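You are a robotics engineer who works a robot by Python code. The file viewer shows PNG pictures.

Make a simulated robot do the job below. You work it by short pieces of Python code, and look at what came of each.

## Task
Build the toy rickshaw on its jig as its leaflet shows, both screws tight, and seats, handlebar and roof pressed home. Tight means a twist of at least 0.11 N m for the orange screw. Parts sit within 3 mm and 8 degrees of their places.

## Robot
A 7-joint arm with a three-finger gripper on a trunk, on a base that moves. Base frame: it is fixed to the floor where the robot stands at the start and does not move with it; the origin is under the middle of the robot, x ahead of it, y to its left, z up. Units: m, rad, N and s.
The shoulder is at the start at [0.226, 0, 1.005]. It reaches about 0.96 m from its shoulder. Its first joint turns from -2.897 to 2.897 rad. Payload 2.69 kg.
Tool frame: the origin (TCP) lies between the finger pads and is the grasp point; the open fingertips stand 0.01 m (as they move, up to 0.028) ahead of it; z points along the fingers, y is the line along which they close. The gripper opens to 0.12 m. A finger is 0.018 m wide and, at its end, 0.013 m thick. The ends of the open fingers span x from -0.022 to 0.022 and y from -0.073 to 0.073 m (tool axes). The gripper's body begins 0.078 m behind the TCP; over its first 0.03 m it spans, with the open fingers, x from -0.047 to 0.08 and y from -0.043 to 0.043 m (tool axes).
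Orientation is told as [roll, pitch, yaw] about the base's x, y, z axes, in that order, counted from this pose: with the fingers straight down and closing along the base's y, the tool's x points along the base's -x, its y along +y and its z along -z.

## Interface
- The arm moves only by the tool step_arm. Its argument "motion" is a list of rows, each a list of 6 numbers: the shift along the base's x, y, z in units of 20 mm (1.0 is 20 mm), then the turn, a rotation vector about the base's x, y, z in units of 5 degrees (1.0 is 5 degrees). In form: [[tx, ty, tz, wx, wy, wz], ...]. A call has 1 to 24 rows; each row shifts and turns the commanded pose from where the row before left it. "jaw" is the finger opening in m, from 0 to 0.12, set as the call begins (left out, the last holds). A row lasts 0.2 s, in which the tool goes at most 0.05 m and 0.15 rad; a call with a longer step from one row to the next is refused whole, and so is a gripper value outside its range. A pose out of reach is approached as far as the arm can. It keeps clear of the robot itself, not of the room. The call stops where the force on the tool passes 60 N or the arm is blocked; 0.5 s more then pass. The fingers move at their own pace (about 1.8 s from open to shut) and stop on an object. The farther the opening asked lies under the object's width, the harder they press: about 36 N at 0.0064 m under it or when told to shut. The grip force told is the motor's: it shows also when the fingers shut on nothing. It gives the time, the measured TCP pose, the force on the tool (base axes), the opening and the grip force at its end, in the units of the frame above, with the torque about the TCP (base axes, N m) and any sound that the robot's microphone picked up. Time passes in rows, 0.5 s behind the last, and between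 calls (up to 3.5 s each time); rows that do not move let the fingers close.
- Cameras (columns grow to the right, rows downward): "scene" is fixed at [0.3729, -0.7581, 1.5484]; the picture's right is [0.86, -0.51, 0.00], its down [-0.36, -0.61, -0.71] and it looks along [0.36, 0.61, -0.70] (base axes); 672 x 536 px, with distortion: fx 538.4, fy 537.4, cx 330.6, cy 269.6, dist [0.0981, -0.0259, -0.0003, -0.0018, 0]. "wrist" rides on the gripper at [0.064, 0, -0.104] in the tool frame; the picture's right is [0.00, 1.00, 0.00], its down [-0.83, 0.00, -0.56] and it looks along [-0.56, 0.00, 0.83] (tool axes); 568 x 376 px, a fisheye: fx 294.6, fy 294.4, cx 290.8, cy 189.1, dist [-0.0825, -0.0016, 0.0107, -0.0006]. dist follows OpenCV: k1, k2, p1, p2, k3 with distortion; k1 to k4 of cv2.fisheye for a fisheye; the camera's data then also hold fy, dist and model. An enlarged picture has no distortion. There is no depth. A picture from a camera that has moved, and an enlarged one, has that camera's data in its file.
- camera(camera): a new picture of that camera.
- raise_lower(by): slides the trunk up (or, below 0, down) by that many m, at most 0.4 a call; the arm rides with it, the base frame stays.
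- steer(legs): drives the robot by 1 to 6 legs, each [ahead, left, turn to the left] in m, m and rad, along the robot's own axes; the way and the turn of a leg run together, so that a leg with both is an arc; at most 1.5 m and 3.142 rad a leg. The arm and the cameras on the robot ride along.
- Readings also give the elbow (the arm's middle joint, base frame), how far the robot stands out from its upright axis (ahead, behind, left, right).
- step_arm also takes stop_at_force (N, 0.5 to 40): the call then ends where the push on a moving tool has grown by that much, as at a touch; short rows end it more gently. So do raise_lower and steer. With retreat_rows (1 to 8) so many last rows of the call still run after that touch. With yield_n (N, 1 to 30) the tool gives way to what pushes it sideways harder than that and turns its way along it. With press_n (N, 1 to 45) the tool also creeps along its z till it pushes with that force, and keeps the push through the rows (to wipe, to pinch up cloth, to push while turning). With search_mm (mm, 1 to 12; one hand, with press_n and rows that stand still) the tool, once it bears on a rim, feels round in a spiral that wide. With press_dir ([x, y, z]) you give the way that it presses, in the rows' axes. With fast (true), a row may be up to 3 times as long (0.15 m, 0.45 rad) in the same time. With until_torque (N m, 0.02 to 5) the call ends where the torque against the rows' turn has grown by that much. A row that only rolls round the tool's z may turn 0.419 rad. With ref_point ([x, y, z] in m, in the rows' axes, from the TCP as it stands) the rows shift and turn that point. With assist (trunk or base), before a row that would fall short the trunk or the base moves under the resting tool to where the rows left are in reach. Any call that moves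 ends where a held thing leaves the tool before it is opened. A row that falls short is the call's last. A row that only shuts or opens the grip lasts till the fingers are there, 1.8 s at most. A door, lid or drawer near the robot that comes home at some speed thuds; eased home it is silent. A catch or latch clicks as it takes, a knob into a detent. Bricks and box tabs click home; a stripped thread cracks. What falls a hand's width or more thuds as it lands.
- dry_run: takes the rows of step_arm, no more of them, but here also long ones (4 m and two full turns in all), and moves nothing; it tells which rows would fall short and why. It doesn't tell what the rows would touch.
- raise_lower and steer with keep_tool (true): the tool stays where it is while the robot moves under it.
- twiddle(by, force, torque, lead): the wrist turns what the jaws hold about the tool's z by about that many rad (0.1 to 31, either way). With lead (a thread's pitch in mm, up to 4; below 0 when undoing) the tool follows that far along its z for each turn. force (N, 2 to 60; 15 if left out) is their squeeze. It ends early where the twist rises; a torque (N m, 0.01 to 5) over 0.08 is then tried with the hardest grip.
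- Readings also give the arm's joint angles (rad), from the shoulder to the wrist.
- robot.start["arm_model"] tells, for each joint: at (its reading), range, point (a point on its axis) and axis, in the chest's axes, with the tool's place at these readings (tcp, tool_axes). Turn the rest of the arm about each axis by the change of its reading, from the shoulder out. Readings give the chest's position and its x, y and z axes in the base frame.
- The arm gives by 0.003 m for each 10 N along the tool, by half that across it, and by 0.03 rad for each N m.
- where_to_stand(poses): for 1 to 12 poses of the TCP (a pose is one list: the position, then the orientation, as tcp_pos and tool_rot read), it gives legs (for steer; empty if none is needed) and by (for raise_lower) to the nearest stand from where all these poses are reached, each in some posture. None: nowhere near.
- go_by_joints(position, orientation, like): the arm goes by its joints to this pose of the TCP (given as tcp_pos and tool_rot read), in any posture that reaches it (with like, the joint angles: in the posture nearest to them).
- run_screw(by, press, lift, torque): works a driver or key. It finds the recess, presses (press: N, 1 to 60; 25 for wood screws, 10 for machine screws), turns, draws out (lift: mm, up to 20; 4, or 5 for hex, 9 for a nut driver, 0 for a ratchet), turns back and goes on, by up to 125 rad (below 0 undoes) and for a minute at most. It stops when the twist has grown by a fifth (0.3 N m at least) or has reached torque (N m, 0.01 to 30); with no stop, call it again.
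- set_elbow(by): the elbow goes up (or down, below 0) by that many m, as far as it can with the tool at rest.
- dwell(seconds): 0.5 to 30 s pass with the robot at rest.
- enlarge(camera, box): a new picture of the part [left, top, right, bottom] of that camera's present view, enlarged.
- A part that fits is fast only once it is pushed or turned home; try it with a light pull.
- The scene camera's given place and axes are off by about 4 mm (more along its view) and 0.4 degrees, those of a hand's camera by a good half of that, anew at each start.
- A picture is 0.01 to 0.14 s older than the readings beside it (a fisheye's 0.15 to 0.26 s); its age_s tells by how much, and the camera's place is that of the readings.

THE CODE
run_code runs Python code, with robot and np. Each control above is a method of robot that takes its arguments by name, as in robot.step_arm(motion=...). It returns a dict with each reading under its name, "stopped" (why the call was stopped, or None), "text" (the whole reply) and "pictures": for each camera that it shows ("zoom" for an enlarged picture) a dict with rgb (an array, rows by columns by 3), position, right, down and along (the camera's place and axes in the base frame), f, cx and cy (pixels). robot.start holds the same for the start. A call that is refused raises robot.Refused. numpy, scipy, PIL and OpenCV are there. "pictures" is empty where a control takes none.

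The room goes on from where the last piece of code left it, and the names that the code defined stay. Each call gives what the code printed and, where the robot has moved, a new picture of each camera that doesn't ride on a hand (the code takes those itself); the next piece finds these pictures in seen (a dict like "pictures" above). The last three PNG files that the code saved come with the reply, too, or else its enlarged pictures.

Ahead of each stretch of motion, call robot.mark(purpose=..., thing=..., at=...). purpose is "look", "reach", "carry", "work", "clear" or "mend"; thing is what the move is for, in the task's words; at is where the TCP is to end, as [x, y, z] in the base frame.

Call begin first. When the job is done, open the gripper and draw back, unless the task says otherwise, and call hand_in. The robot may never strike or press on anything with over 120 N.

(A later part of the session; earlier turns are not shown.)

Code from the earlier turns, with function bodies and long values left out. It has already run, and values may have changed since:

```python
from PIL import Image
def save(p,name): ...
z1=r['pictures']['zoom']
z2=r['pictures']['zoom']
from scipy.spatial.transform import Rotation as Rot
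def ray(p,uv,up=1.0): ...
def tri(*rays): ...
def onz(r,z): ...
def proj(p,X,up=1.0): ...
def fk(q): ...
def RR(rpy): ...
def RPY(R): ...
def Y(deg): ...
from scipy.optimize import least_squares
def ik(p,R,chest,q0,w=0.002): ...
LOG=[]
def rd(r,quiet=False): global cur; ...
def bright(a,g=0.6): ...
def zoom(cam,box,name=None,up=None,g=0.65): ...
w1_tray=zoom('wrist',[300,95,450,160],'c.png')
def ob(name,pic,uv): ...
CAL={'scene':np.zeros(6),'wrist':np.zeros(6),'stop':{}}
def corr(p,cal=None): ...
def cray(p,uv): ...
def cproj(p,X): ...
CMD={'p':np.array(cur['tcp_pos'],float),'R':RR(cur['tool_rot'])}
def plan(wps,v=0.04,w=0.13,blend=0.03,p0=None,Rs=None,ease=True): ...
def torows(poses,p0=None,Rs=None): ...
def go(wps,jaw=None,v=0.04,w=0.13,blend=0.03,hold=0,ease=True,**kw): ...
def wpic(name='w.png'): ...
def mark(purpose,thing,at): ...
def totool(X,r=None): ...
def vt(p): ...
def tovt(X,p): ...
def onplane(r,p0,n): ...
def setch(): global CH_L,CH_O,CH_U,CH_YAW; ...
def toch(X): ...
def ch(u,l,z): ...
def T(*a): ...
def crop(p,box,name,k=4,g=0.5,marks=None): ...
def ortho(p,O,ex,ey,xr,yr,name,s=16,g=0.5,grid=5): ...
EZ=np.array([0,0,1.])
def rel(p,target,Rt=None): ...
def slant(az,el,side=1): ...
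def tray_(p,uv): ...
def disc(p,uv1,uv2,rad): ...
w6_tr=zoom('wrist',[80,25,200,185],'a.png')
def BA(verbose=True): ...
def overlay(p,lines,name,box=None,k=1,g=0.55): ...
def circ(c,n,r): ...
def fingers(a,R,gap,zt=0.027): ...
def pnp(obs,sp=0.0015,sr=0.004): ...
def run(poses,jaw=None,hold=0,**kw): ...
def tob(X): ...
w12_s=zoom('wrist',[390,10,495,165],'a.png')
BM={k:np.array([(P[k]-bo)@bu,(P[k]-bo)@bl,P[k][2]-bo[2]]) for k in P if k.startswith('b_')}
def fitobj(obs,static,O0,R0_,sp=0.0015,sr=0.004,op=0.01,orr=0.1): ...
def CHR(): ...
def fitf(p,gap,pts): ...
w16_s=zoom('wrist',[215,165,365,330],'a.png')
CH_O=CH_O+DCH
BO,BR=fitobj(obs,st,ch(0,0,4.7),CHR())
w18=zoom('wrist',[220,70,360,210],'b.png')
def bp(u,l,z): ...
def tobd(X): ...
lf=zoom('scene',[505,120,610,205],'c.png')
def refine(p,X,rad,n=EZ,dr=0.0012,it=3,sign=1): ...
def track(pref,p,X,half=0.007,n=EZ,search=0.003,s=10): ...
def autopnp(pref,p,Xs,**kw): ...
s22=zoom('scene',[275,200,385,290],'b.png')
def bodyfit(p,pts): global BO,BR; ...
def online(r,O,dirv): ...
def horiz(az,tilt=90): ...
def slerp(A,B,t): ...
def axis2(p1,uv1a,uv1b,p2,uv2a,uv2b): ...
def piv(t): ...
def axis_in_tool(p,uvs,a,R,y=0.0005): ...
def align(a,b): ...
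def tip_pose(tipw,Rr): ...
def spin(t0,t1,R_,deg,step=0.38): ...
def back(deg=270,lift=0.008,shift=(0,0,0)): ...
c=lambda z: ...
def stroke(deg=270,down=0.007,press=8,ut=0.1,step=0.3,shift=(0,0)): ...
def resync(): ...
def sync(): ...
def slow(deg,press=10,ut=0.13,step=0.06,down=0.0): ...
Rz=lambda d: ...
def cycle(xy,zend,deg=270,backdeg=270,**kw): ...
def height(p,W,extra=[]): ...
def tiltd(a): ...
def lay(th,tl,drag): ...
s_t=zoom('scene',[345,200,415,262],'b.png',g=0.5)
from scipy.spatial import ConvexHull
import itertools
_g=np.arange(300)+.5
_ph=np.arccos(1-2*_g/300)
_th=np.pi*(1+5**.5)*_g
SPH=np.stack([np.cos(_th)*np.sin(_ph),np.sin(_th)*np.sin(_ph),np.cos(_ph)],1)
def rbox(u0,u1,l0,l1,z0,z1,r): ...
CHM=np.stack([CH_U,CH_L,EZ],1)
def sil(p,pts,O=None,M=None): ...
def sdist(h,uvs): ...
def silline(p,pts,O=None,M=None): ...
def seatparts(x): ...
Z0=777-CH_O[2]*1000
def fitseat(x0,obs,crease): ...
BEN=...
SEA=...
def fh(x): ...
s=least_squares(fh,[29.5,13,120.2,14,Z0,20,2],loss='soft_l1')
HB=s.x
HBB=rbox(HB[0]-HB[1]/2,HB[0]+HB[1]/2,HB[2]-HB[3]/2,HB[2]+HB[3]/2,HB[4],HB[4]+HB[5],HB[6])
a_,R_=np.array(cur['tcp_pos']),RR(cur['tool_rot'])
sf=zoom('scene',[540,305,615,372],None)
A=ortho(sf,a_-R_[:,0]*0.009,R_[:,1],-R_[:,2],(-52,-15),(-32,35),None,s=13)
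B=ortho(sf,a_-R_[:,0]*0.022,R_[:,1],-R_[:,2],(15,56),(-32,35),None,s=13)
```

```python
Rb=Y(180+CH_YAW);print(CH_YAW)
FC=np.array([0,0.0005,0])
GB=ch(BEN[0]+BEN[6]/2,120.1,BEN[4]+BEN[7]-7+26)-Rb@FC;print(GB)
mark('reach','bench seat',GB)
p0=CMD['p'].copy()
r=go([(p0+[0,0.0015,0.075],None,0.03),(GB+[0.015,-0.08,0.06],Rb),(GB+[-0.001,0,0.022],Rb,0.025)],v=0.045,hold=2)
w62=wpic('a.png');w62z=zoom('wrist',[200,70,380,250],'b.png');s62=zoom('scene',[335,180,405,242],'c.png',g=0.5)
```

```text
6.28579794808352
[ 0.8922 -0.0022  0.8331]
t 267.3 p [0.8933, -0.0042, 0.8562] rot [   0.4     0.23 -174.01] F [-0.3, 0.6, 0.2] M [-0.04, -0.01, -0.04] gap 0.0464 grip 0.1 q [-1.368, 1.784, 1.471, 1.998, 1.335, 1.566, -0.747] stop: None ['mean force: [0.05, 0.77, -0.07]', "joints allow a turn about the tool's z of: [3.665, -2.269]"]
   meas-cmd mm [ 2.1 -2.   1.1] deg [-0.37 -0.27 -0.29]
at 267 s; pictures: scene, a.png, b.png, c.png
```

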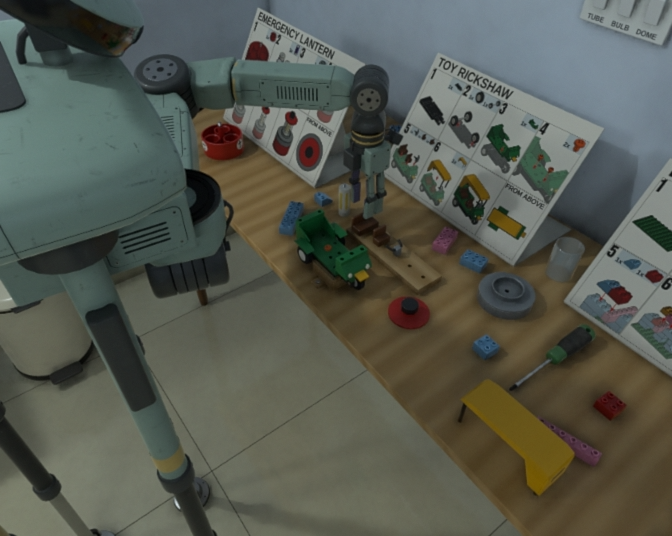

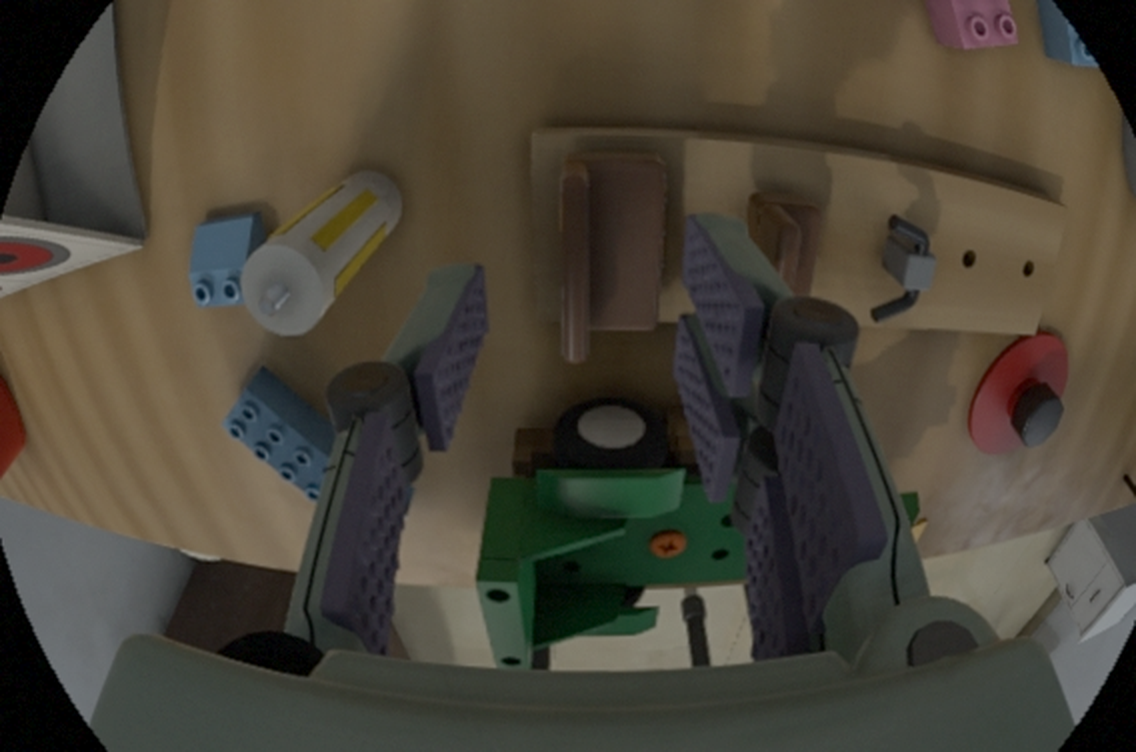

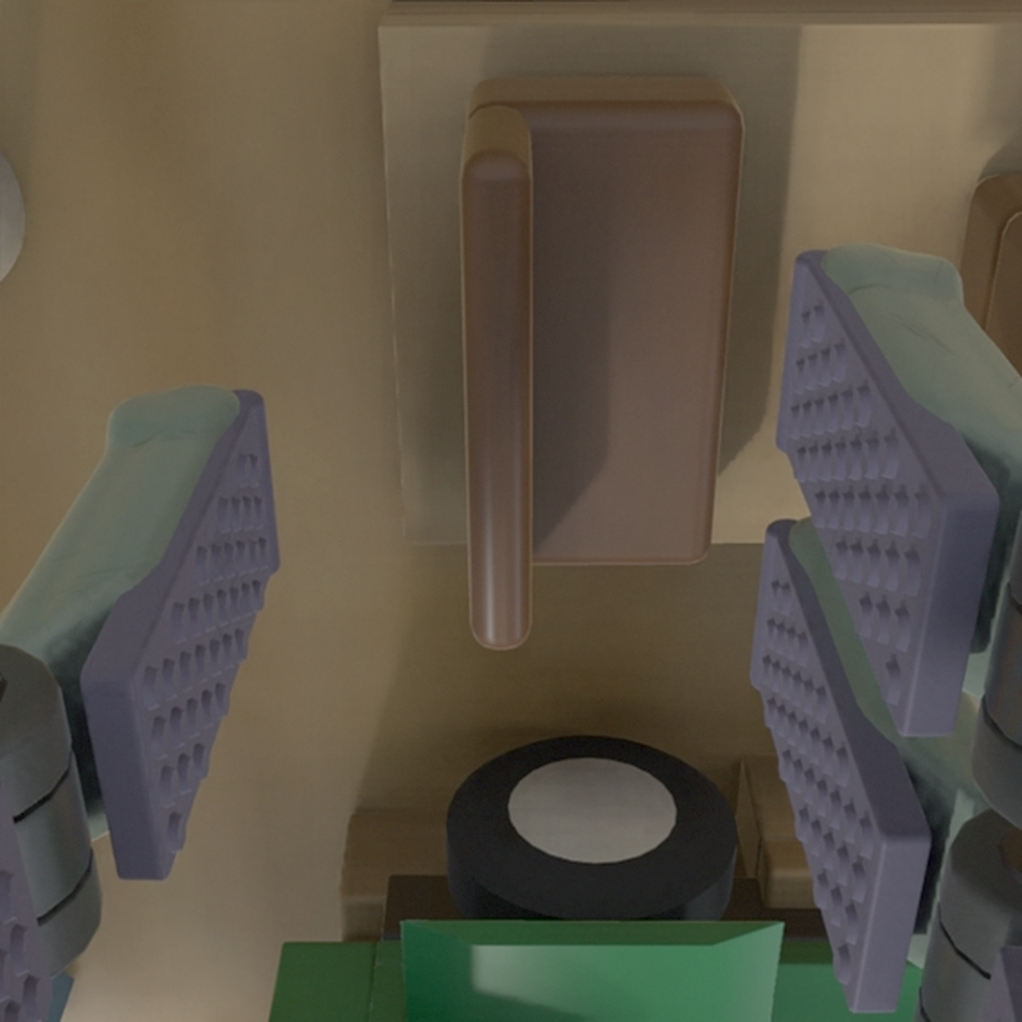

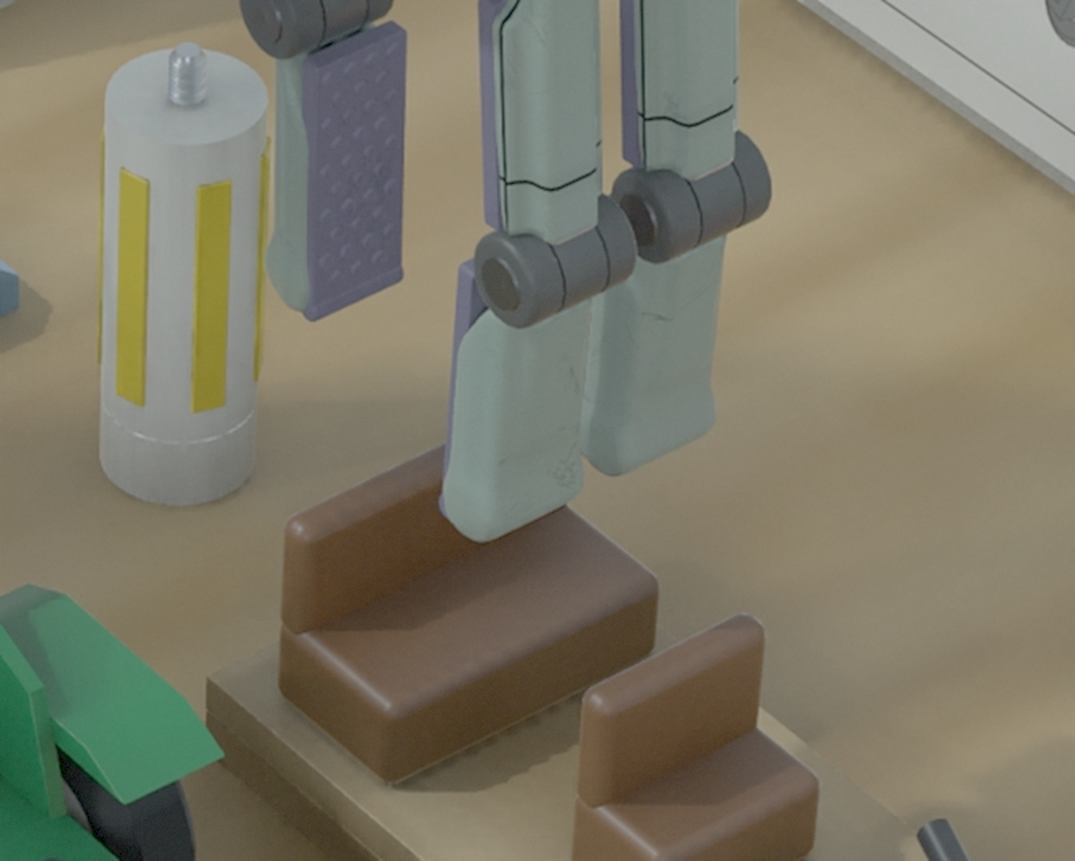

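```python
def pnp2(obs,sobs,sp=0.0015,sr=0.004):
    p=(obs or sobs)[0][0];k=p['log']
    def f(x):
        CAL['stop'][k]=x
        return np.r_[x/np.array([sp]*3+[sr]*3),np.concatenate([(cproj(p,X)[0]-uv)/1.2 for p,uv,X in obs]+[sdist(sil(p,pts,O,M),uvs)/1.2 for p,pts,O,M,uvs in sobs])]
    s=least_squares(f,np.zeros(6),x_scale=1e-3,loss='soft_l1',f_scale=2.5);f(s.x)
    a,R=vt(p)
    print('pnp',np.round(s.x*1000,2),'res',np.round(s.fun[6:]*1.2,1),'tool',a,np.round(np.rad2deg(RPY(R)),2), 'vt-cmd',np.round((a-CMD['p'])*1000,1))
    return a,R
Pb=seatparts(BEN)
a,Rv=pnp2([],[(w62z,Pb[0],None,None,[(600,76),(741,160),(714,520),(620,564)]),(w62z,Pb[1],None,None,[(462,200),(469,600),(532,200),(532,600),(501,650)])])
print('backrest top centre in tool',np.round(tovt(ch(BEN[0]+BEN[6]/2,BEN[2],BEN[4]+BEN[7]),w62z)*1000,1))
print('thumb tip corners (scene)',[np.round((onplane(cray(s62,uv),a+Rv@[0,-0.0230,0],Rv[:,1])-a)@Rv*1000,1) for uv in [(314,320),(403,279)]])
```

```text
pnp [ 0.77 -0.65 -1.99 -1.45 -1.13 -0.57] res [-0.3 -0.5  0.4 -0.9  1.8  4.   2.4  2.8  0.6] tool [ 0.8931 -0.0044  0.8541] [   0.33    0.4  -174.07] vt-cmd [ 1.9 -2.2 -1. ]
backrest top centre in tool [-1. -2. 40.]
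thumb tip corners (scene) [array([ -8.4, -23. ,  22.3]), array([  9.3, -23. ,  22.4])]
at 267 s; pictures: none, as the robot has not moved
```

```python
BEN[0]-=0.25;BEN[6]=6.9;BEN[1]=29.5;Pb=seatparts(BEN)
def pnp2(obs,sobs,tobs=[],sp=0.0015,sr=0.004):
    p=(obs or sobs)[0][0];k=p['log']
    def f(x):
        CAL['stop'][k]=x;a,R=vt(p)
        return np.r_[x/np.array([sp]*3+[sr]*3),np.concatenate([(cproj(q,X)[0]-uv)/1.2 for q,uv,X in obs]+[sdist(sil(q,pts,O,M),uvs)/1.2 for q,pts,O,M,uvs in sobs]+[(cproj(q,a+R@np.array(X)/1000)[0]-uv)/2 for q,uv,X in tobs])]
    s=least_squares(f,np.zeros(6),x_scale=1e-3,loss='soft_l1',f_scale=2.5);f(s.x)
    a,R=vt(p)
    print('pnp',np.round(s.x*1000,2),'res',np.round(s.fun[6:]*1.2,1),'tool',a,np.round(np.rad2deg(RPY(R)),2), 'vt-cmd',np.round((a-CMD['p'])*1000,1))
    return a,R
a,Rv=pnp2([],[(w62z,Pb[0],None,None,[(600,76),(741,160),(714,520),(620,564)]),(w62z,Pb[1],None,None,[(462,200),(469,600),(532,200),(532,600),(501,650)])],[(s62,(314,320),(-9,-23.3,25.8)),(s62,(403,279),(9,-23.3,25.8))])
print('backrest top centre in tool',np.round(tovt(ch(BEN[0]+BEN[6]/2,BEN[2],BEN[4]+BEN[7]),w62z)*1000,1))
GB=ch(BEN[0]+BEN[6]/2,120.05,BEN[4]+BEN[7]-7.5+26)-Rb@FC
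tp,tR=rel(w62z,GB,Rb);print(tp-CMD['p'])
assert abs(tp[2]-CMD['p'][2]+0.023)<0.003
r=go([(tp+[0,0,0.012],tR),(tp,tR)],v=0.01,jaw=0.016,hold=2)
w63z=zoom('wrist',[200,70,380,250],'b.png');s63=zoom('scene',[335,180,405,242],'c.png',g=0.5)
```

```text
pnp [ 1.87 -1.3   0.    3.75  0.41 -0.71] res [ 4.1  0.8  1.5  0.7  0.2  2.7 -0.9 -0.1  3.6  0.3  3.1  1.2  2.4] tool [ 0.894  -0.0045  0.8561] [   0.02    0.34 -174.08] vt-cmd [ 2.8 -2.3  1. ]
backrest top centre in tool [-1.9 -2.  42. ]
[-0.0019  0.0023 -0.0235]
t 268.6 p [0.893, -0.0017, 0.8328] rot [   0.17    0.29 -173.38] F [0.4, 0.9, 0.3] M [0.02, 0.04, 0.0] gap 0.0154 grip 0.1 q [-1.375, 1.758, 1.517, 2.016, 1.379, 1.532, -0.759] stop: None ['mean force: [-0.06, -0.18, 0.01]', "joints allow a turn about the tool's z of: [3.665, -2.269]"]
   meas-cmd mm [ 3.7 -1.8  1.2] deg [-0.12 -0.64 -0.03]
at 269 s; pictures: scene, b.png, c.png
```

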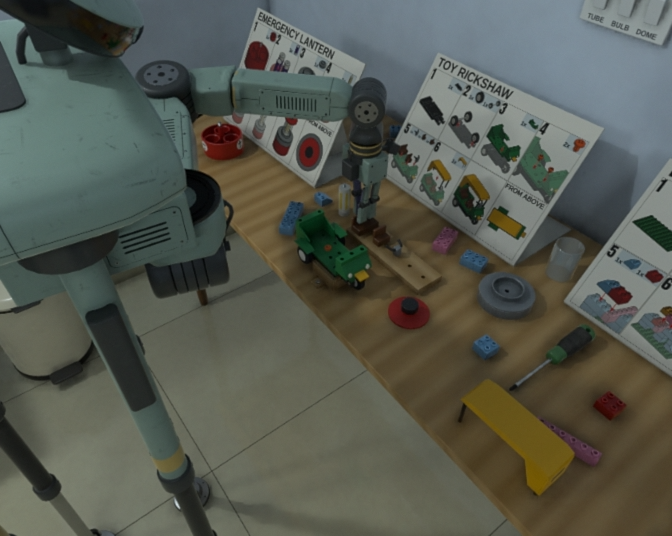

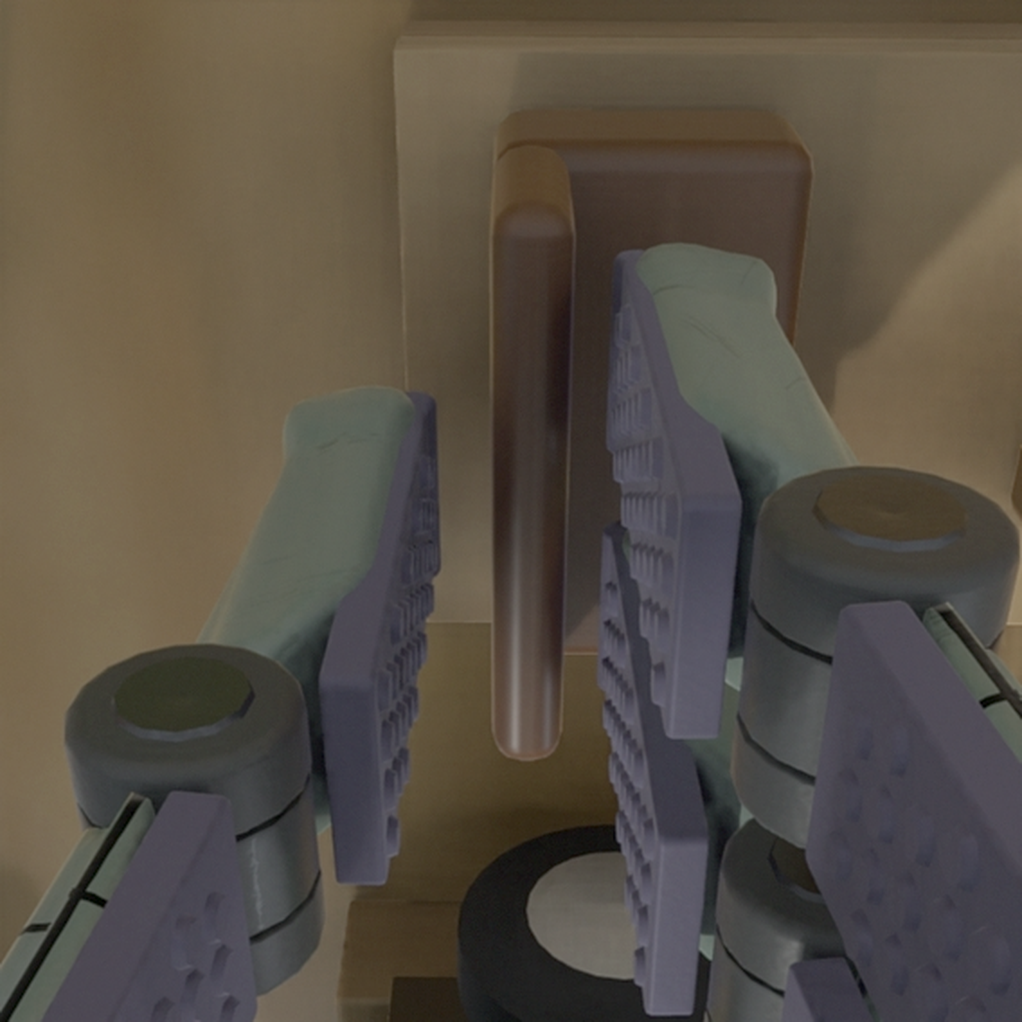

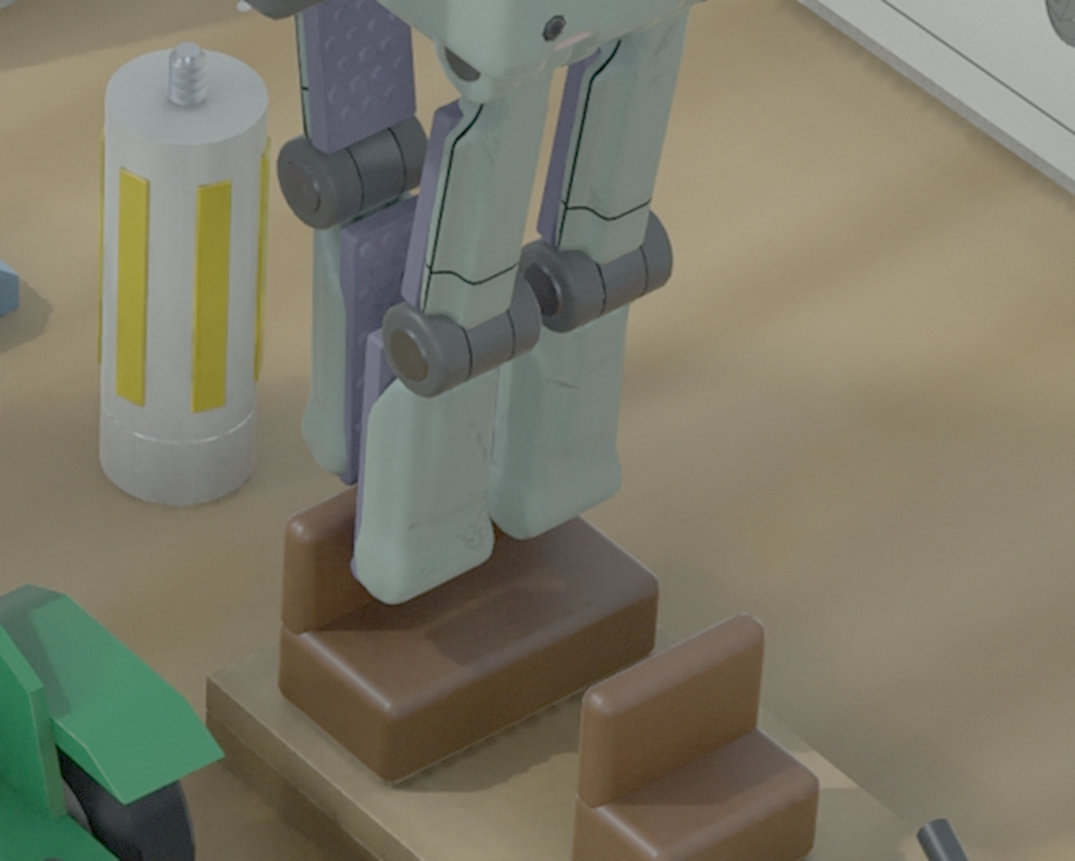

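```python
r=run([(CMD['p']+Rb[:,1]*0.0004,CMD['R'])],jaw=0.003)
w64z=zoom('wrist',[200,70,380,250],'a.png');s64=zoom('scene',[280,195,385,280],'b.png')
```

```text
t 269.7 p [0.8922, -0.0022, 0.8327] rot [   0.      0.17 -173.61] F [-0.3, 0.1, 0.6] M [0.02, 0.01, 0.04] gap 0.0074 grip 28.2 q [-1.372, 1.759, 1.517, 2.018, 1.377, 1.536, -0.763] stop: None ["joints allow a turn about the tool's z of: [3.665, -2.269]"]
   meas-cmd mm [ 2.9 -1.9  1.1] deg [ 0.03 -0.51 -0.26]
at 270 s; pictures: scene, a.png, b.png
```

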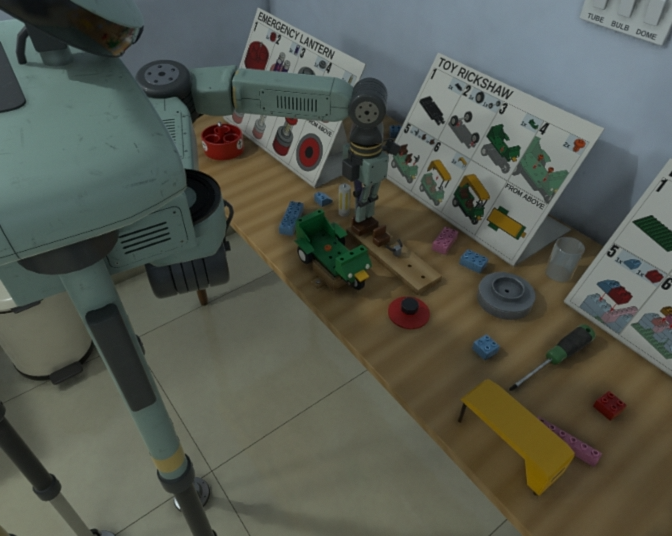

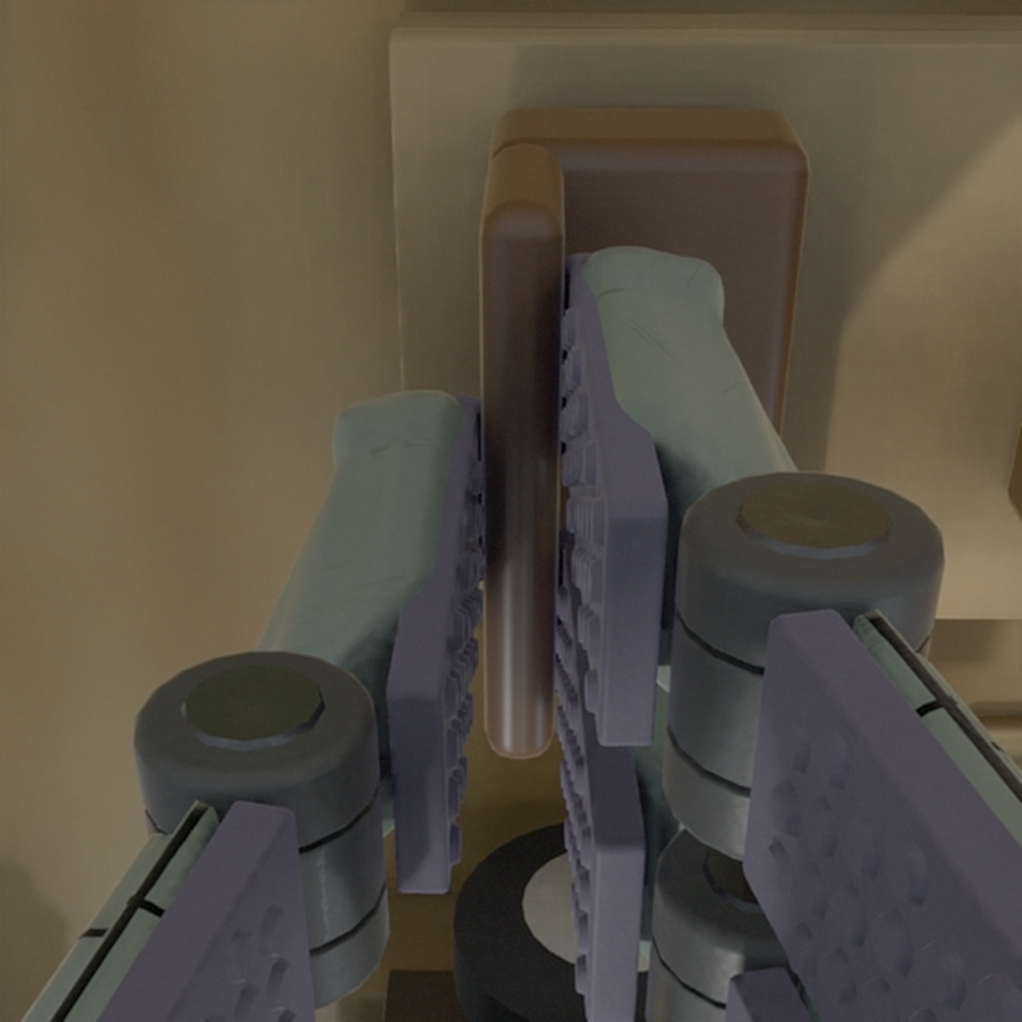

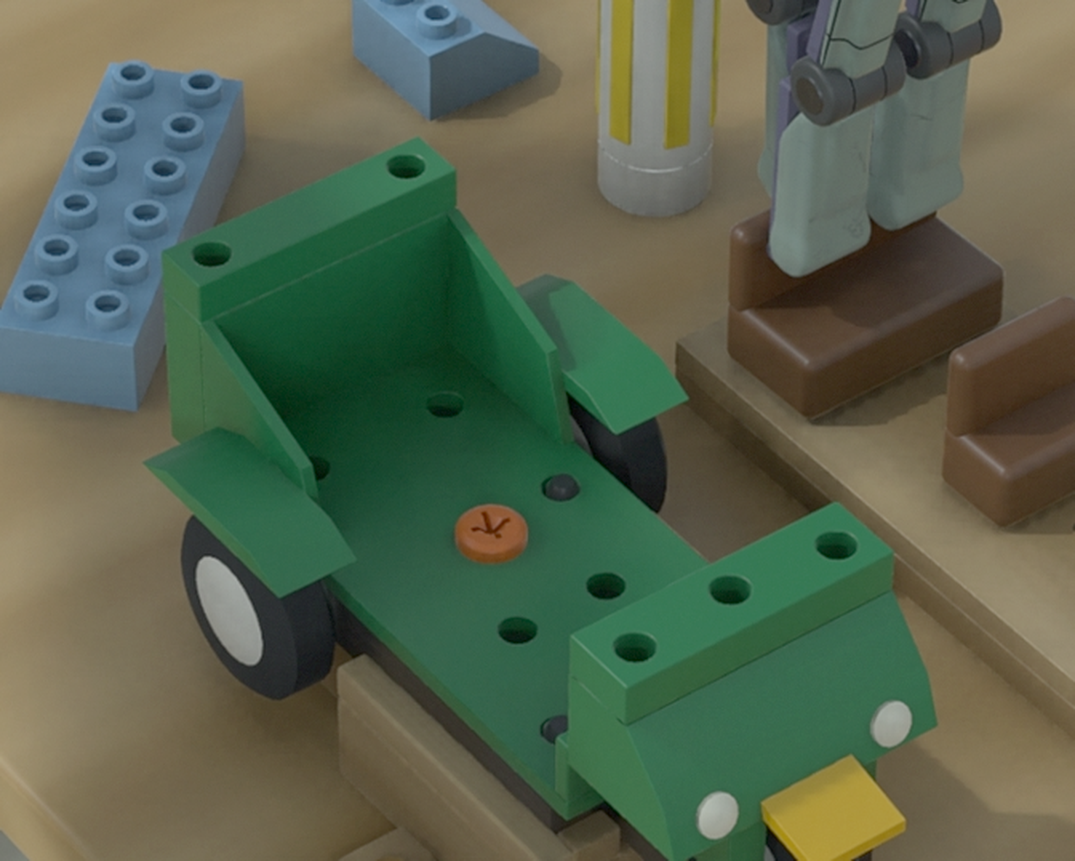

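```python
bodyfit(s64,{'b_R1':(211.5,253.5),'b_R2':(406,166.5),'b_F1':(634,647.5),'b_F2':(729.5,590),'b_F3':(836,545.5),'b_s1':(517.5,630),'b_s2':(605.5,586),'b_bench2':(444.5,404)})
def byaw(): return np.rad2deg(np.arctan2(BR[1,1],BR[0,1]))
print('body yaw',byaw(),BR[:,2])
a,Rv=pnp2([],[(w64z,Pb[0],None,None,[(650,110),(807,200),(785,400)]),(w64z,Pb[1],None,None,[(481,250),(486,700),(564,230),(552,700),(519,757)])])
print('backrest top centre in tool',np.round(tovt(ch(BEN[0]+BEN[6]/2,BEN[2],BEN[4]+BEN[7]),w64z)*1000,1))
BT=tovt(ch(BEN[0]+BEN[1]/2,BEN[2],BEN[4]),w64z);print('bench bottom centre in tool',BT*1000)
Rt=Y(180+byaw())
PB=bp(-90.1,0,17.5)-Rt@BT
mark('carry','bench seat',PB)
hv,hR=rel(w64z,bp(-87,0,47)-Rt@BT,Rt)
hv=hv+[0.0015,-0.001,0]
p0=CMD['p'].copy()
r=go([(p0+[0,0,0.014],None,0.007),(p0+[-0.01,0,0.075],None,0.03),(hv+[0.02,0,0.01],hR,0.03),(hv,hR,0.015)],blend=0.02,hold=2)
w65z=zoom('wrist',[200,50,380,230],'a.png');s65=zoom('scene',[275,175,365,262],'b.png')
```

```text
body moved [-0.01  0.01  1.7 ] res 0.8
body yaw 5.7472246873624515 [ 0.0008 -0.0007  1.    ]
pnp [-0.23 -2.82 -1.31 11.66  1.12 -0.19] res [-0.8  1.8  2.4  0.8 -1.3 -2.1 -2.3 -1.1] tool [ 0.8914 -0.0027  0.831 ] [  -0.62    0.17 -173.48] vt-cmd [ 2.1 -2.4 -0.6]
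backrest top centre in tool [ 0.7  0.3 16.9]
bench bottom centre in tool [ 0.5021 11.9765 52.9468]
t 272.2 p [0.7729, -0.0031, 0.9056] rot [   0.8     0.   -174.01] F [0.3, -0.6, -0.6] M [0.03, 0.01, -0.02] gap 0.0074 grip 31.9 q [-1.684, 1.803, 1.236, 2.302, 1.166, 1.646, -0.782] stop: None ['mean force: [-0.03, -0.25, -0.39]', "joints allow a turn about the tool's z of: [3.84, -0.873]"]
   meas-cmd mm [ 1.9 -0.6  2.7] deg [-0.15 -0.53  0.12]
at 272 s; pictures: scene, a.png, b.png
```

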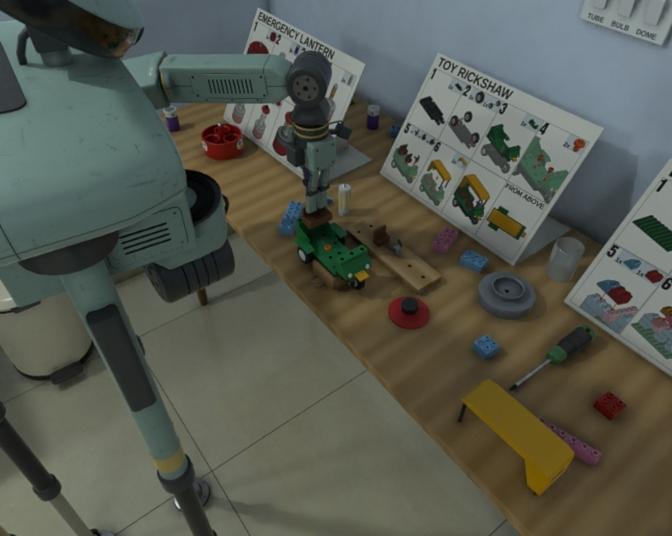

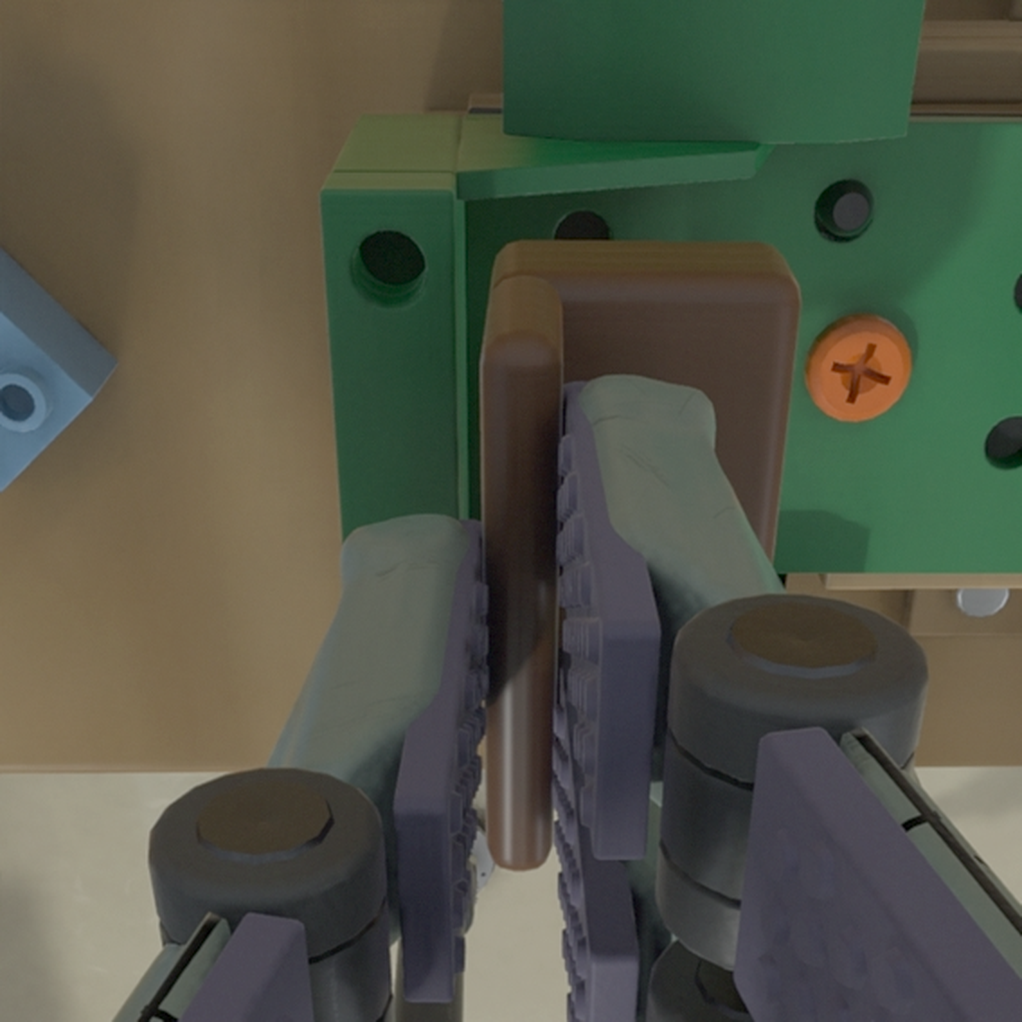

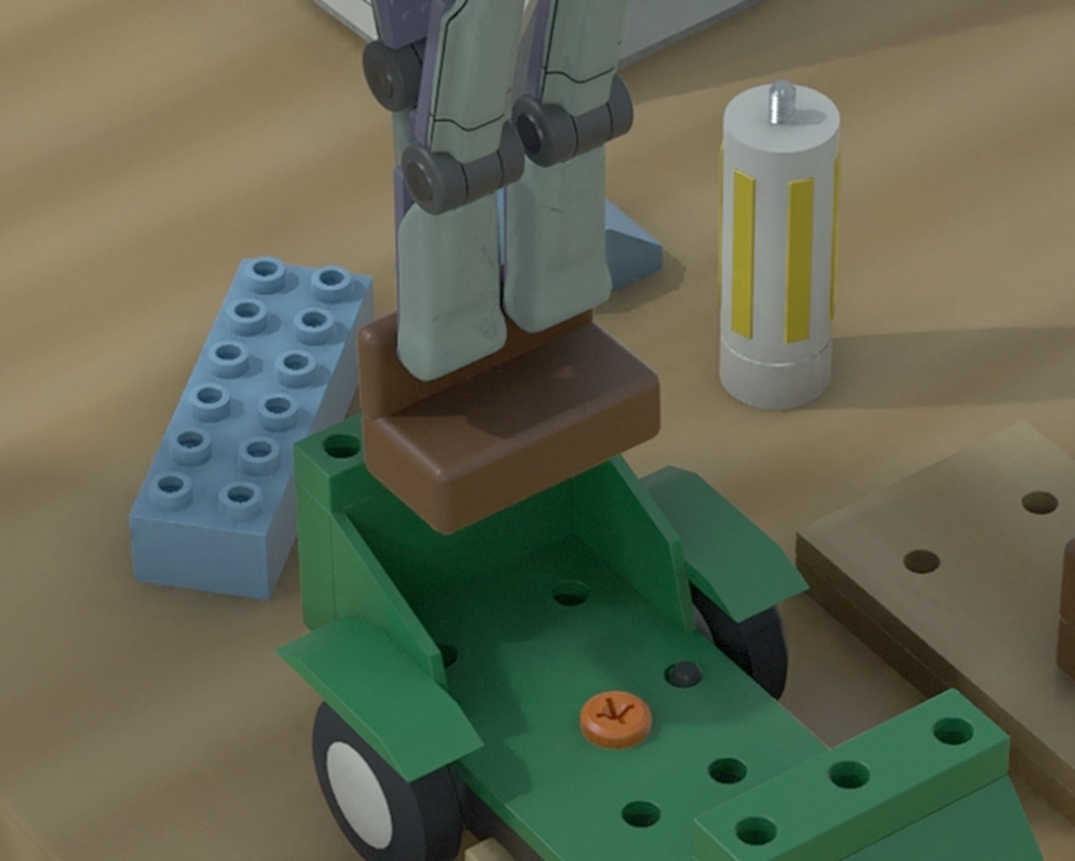

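```python
for z in (0.777,0.778): print([toch(onz(cray(s65,uv),z)) for uv in [(921,561),(1039,502)]], 'bench centre',BEN[0]+BEN[1]/2)
def local(x): y=np.array(x).copy();y[0]=-y[1]/2;y[2]=0;y[4]=0;return seatparts(y)
Lb=local(BEN)
def fitsil(sobs,static,O0,R0_,pobs=[],sp=0.0015,sr=0.004,op=0.01,orr=0.03):
    ks=[o[0]['log'] for o in sobs+static+pobs if o[0]['cam']=='wrist'];k=ks[0] if ks else None
    def f(x):
        if k is not None: CAL['stop'][k]=x[:6]
        O=O0+x[6:9];Rr=Rot.from_rotvec(x[9:]).as_matrix()@R0_
        return np.r_[x/np.array([sp]*3+[sr]*3+list(np.broadcast_to(op,3))+list(np.broadcast_to(orr,3))),np.concatenate([sdist(sil(p,pts,O,Rr),uvs)/1.2 for p,pts,uvs in sobs]+[(cproj(p,O+Rr@np.array(X)/1000)[0]-uv)/1.2 for p,uv,X in pobs]+[(cproj(p,X)[0]-uv)/1.2 for p,uv,X in static])]
    s=least_squares(f,np.zeros(12),x_scale=1e-3,loss='soft_l1',f_scale=2.5);f(s.x);x=s.x
    O=O0+x[6:9];Rr=Rot.from_rotvec(x[9:]).as_matrix()@R0_
    sd=np.sqrt(np.diag(np.linalg.inv(s.jac.T@s.jac)))
    print('stop',np.round(x[:6]*1000,2),'res',np.round(s.fun[12:]*1.2,1))
    print('obj',O,'body',tobd(O),'rot(u,l,z) deg',np.round(np.rad2deg(Rot.from_matrix(BR.T@Rr).as_rotvec()),2),'sd',np.round(sd[6:]*1000,1))
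    return O,Rr
B_=lambda k:BO+BR@BM[k]
print(np.round(cproj(s65,np.array([B_(k) for k in ['b_R1','b_F1','b_F2','b_F3','b_s1','b_s2','b_bench2']])),1))
SRb=np.array([-50.6,0.4,4.8])
Ob,Rbn=fitsil([(w65z,Lb[0],[(650,241),(740,241),(799,320),(779,520)]),(w65z,Lb[1],[(481,390),(487,820),(562,360),(551,820),(519,869)]),(s65,Lb[0],[(364,445),(404,502),(480,518),(630,446),(660,400),(625,348)]),(s65,Lb[1],[(360,370),(380,319)])],[(w65z,(389,265),B_('b_R2')),(w65z,(844,210),B_('b_pR')),(w65z,(861,374),bp(*SRb)),(w65z,(582,238),B_('b_bench2'))],bp(-87,0,48),BR)
a,Rv=vt(w65z);print('tool',a,tobd(a),np.rad2deg(RPY(Rv)),'bench in tool',(Ob-a)@Rv*1000)
```

```text
[array([-75.7, 103.2, -20.1]), array([-75.8, 137.2, -20.1])] bench centre -75.3720190063286
[array([-74.8, 102.5, -19.1]), array([-74.9, 136.4, -19.1])] bench centre -75.3720190063286
[[341.9 444.8]
 [755.7 830.6]
 [848.9 774.5]
 [952.8 730.9]
 [640.9 813.5]
 [727.4 770.4]
 [570.3 592.6]]
stop [-1.58  0.46 -0.51 -0.97  1.9   5.23] res [-0.3  0.5 -0.2  1.7  0.  -0.6 -0.5 -2.4  0.6 -0.5  1.1 -0.6 -1.   0.3 -1.1 -2.3 -1.1 -1.6  0.3  0.4 -0.1  1.   0.2 -0.2  0.1]
obj [ 0.7739 -0.0164  0.8515] body [-86.4   0.5  49.1] rot(u,l,z) deg [ 0.22 -2.46  0.66] sd [0.1 0.2 0.2 6.4 8.4 3.7]
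tool [ 0.7719 -0.0033  0.9046] [-99.6  -0.2 102.2] [   0.7936   -0.0216 -173.6421] bench in tool [ 0.5945 12.4873 53.3016]
at 272 s; pictures: none, as the robot has not moved
```

```python
def moveobj(p,O,Rr,Ot,Rt,gain=1.0):
    "command pose that takes the held thing from (O,Rr) to (Ot,Rt)"
    a,_=vt(p);cp,cR=LOG[p['log']]['cmd'];dR=Rot.from_rotvec(Rot.from_matrix(Rt@Rr.T).as_rotvec()*gain).as_matrix()
    return cp+(Ot+dR@(a-O))-a,dR@cR
m1=moveobj(w65z,Ob,Rbn,bp(-89,0,38),BR,0.8);m2=moveobj(w65z,Ob,Rbn,bp(-89.6,0,22),BR,0.8)
r=go([m1,m2],v=0.005,blend=0.003,ease=False,stop_at_force=4,hold=2)
w66z=zoom('wrist',[200,50,380,230],'a.png');s66=zoom('scene',[275,175,365,262],'b.png')
```

```text
t 274.0 p [0.7726, -0.0015, 0.8787] rot [  -1.32   -0.11 -174.87] F [-0.6, -0.1, -0.4] M [-0.01, 0.01, 0.01] gap 0.0074 grip 32.0 q [-1.672, 1.792, 1.307, 2.337, 1.244, 1.62, -0.792] stop: None ['mean force: [-0.2, 0.38, -0.08]', "joints allow a turn about the tool's z of: [3.84, -1.222]"]
   meas-cmd mm [ 1.9 -0.4  2.5] deg [ 0.   -0.58 -0.24]
at 274 s; pictures: scene, a.png, b.png
```

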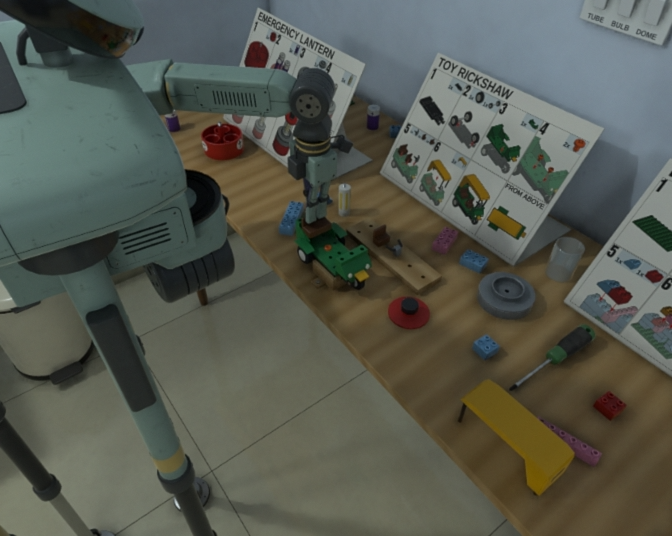

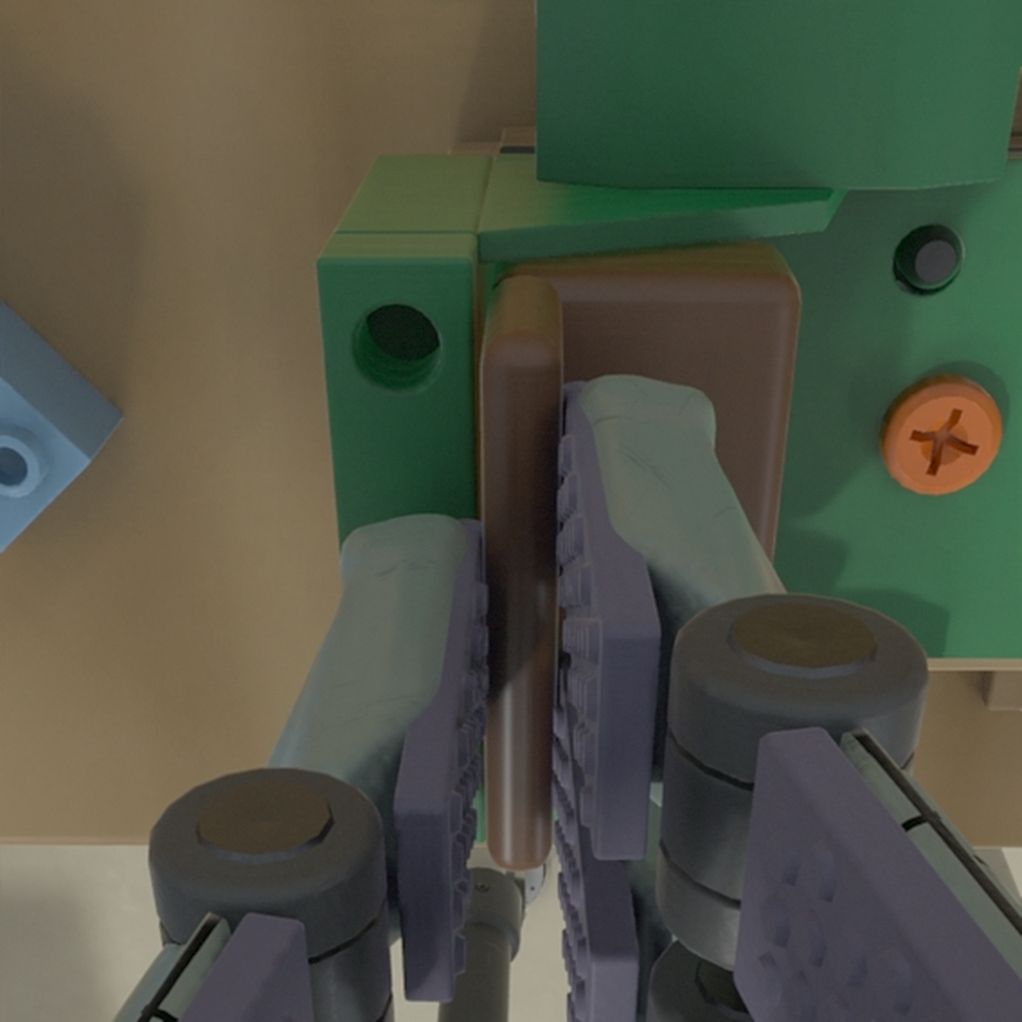

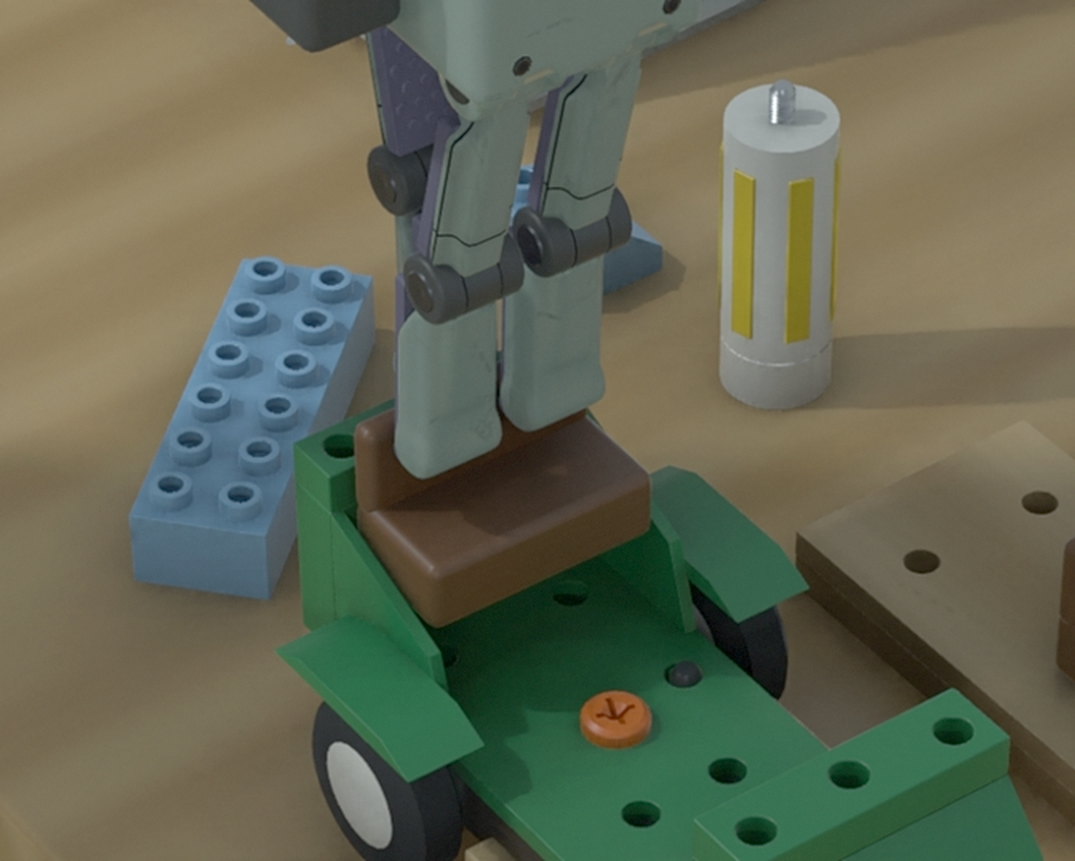

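```python
Ob,Rbn=fitsil([(w66z,Lb[0],[(755,241),(799,320),(779,520)]),(w66z,Lb[1],[(481,390),(487,820),(562,360),(551,820),(519,869)]),(s66,Lb[0],[(358,520),(425,618),(470,612),(630,537),(650,500),(620,448)]),(s66,Lb[1],[(356,470),(378,416)])],[(w66z,(397.5,347),B_('b_R2')),(w66z,(929,259.5),B_('b_pR')),(w66z,(945,442),bp(*SRb))],bp(-90,0,22),BR)
a,Rv=vt(w66z);print('tool',a,tobd(a),np.rad2deg(RPY(Rv)),'bench in tool',(Ob-a)@Rv*1000)
print('thumb tip',tobd(a+Rv@[0,-0.0095,0.0262]))
print('rear wall front edge',tobd(onz(cray(w66z,(472,262)),BO[2]+0.045)),tobd(onz(cray(w66z,(475,510)),BO[2]+0.045)),'rear edge',tobd(onz(cray(w66z,(319,262)),BO[2]+0.045)),tobd(onz(cray(w66z,(339,540)),BO[2]+0.045)))
print('side wall inner',tobd(onz(cray(w66z,(480,263)),BO[2]+0.035)),'outer',tobd(onz(cray(w66z,(478,234)),BO[2]+0.035)))
```

```text
stop [-0.68 -0.64 -0.44 -4.54  2.23  2.57] res [ 0.7 -0.2  1.9 -0.1 -0.7 -0.4 -2.3  0.5 -0.  -0.2 -0.8 -0.9 -0.5 -1.8 -0.9 -1.5 -0.5 -0.4 -0.7 -0.7  1.8  1.1]
obj [ 0.7737 -0.0126  0.8239] body [-90.2   0.7  21.6] rot(u,l,z) deg [ 0.25 -0.53 -0.41] sd [0.1 0.2 0.2 6.3 8.6 3.7]
tool [ 0.7722 -0.0012  0.8775] [-101.6    0.3   75.1] [  -1.1178   -0.1836 -174.7028] bench in tool [ 0.6184 12.4674 53.3174]
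thumb tip [-111.6    0.3   49.1]
rear wall front edge [-106.2   31.4   44.9] [-106.4    8.1   44.9] rear edge [-119.7   31.4   44.9] [-119.9    4.9   44.9]
side wall inner [-106.    28.9   34.9] outer [-106.1   31.6   34.9]
at 274 s; pictures: none, as the robot has not moved
```

```python
m=moveobj(w66z,Ob,Rbn,bp(-89.9,0,18.4),BR,0.8)
r=go([m],v=0.002,ease=False,stop_at_force=4,hold=2)
w67z=zoom('wrist',[200,50,380,230],'a.png');s67=zoom('scene',[275,175,365,262],'b.png')
```

```text
t 275.1 p [0.7735, -0.0038, 0.8741] rot [  -1.66   -0.52 -174.29] F [-0.6, -0.1, 0.3] M [0.01, 0.02, 0.0] gap 0.0074 grip 31.5 q [-1.663, 1.796, 1.321, 2.337, 1.25, 1.616, -0.808] stop: None ['mean force: [-0.24, -0.39, -0.07]', "joints allow a turn about the tool's z of: [3.84, -1.222]"]
   meas-cmd mm [ 3.4 -1.9  1. ] deg [-0.09 -0.38  0.  ]
at 275 s; pictures: scene, a.png, b.png
```

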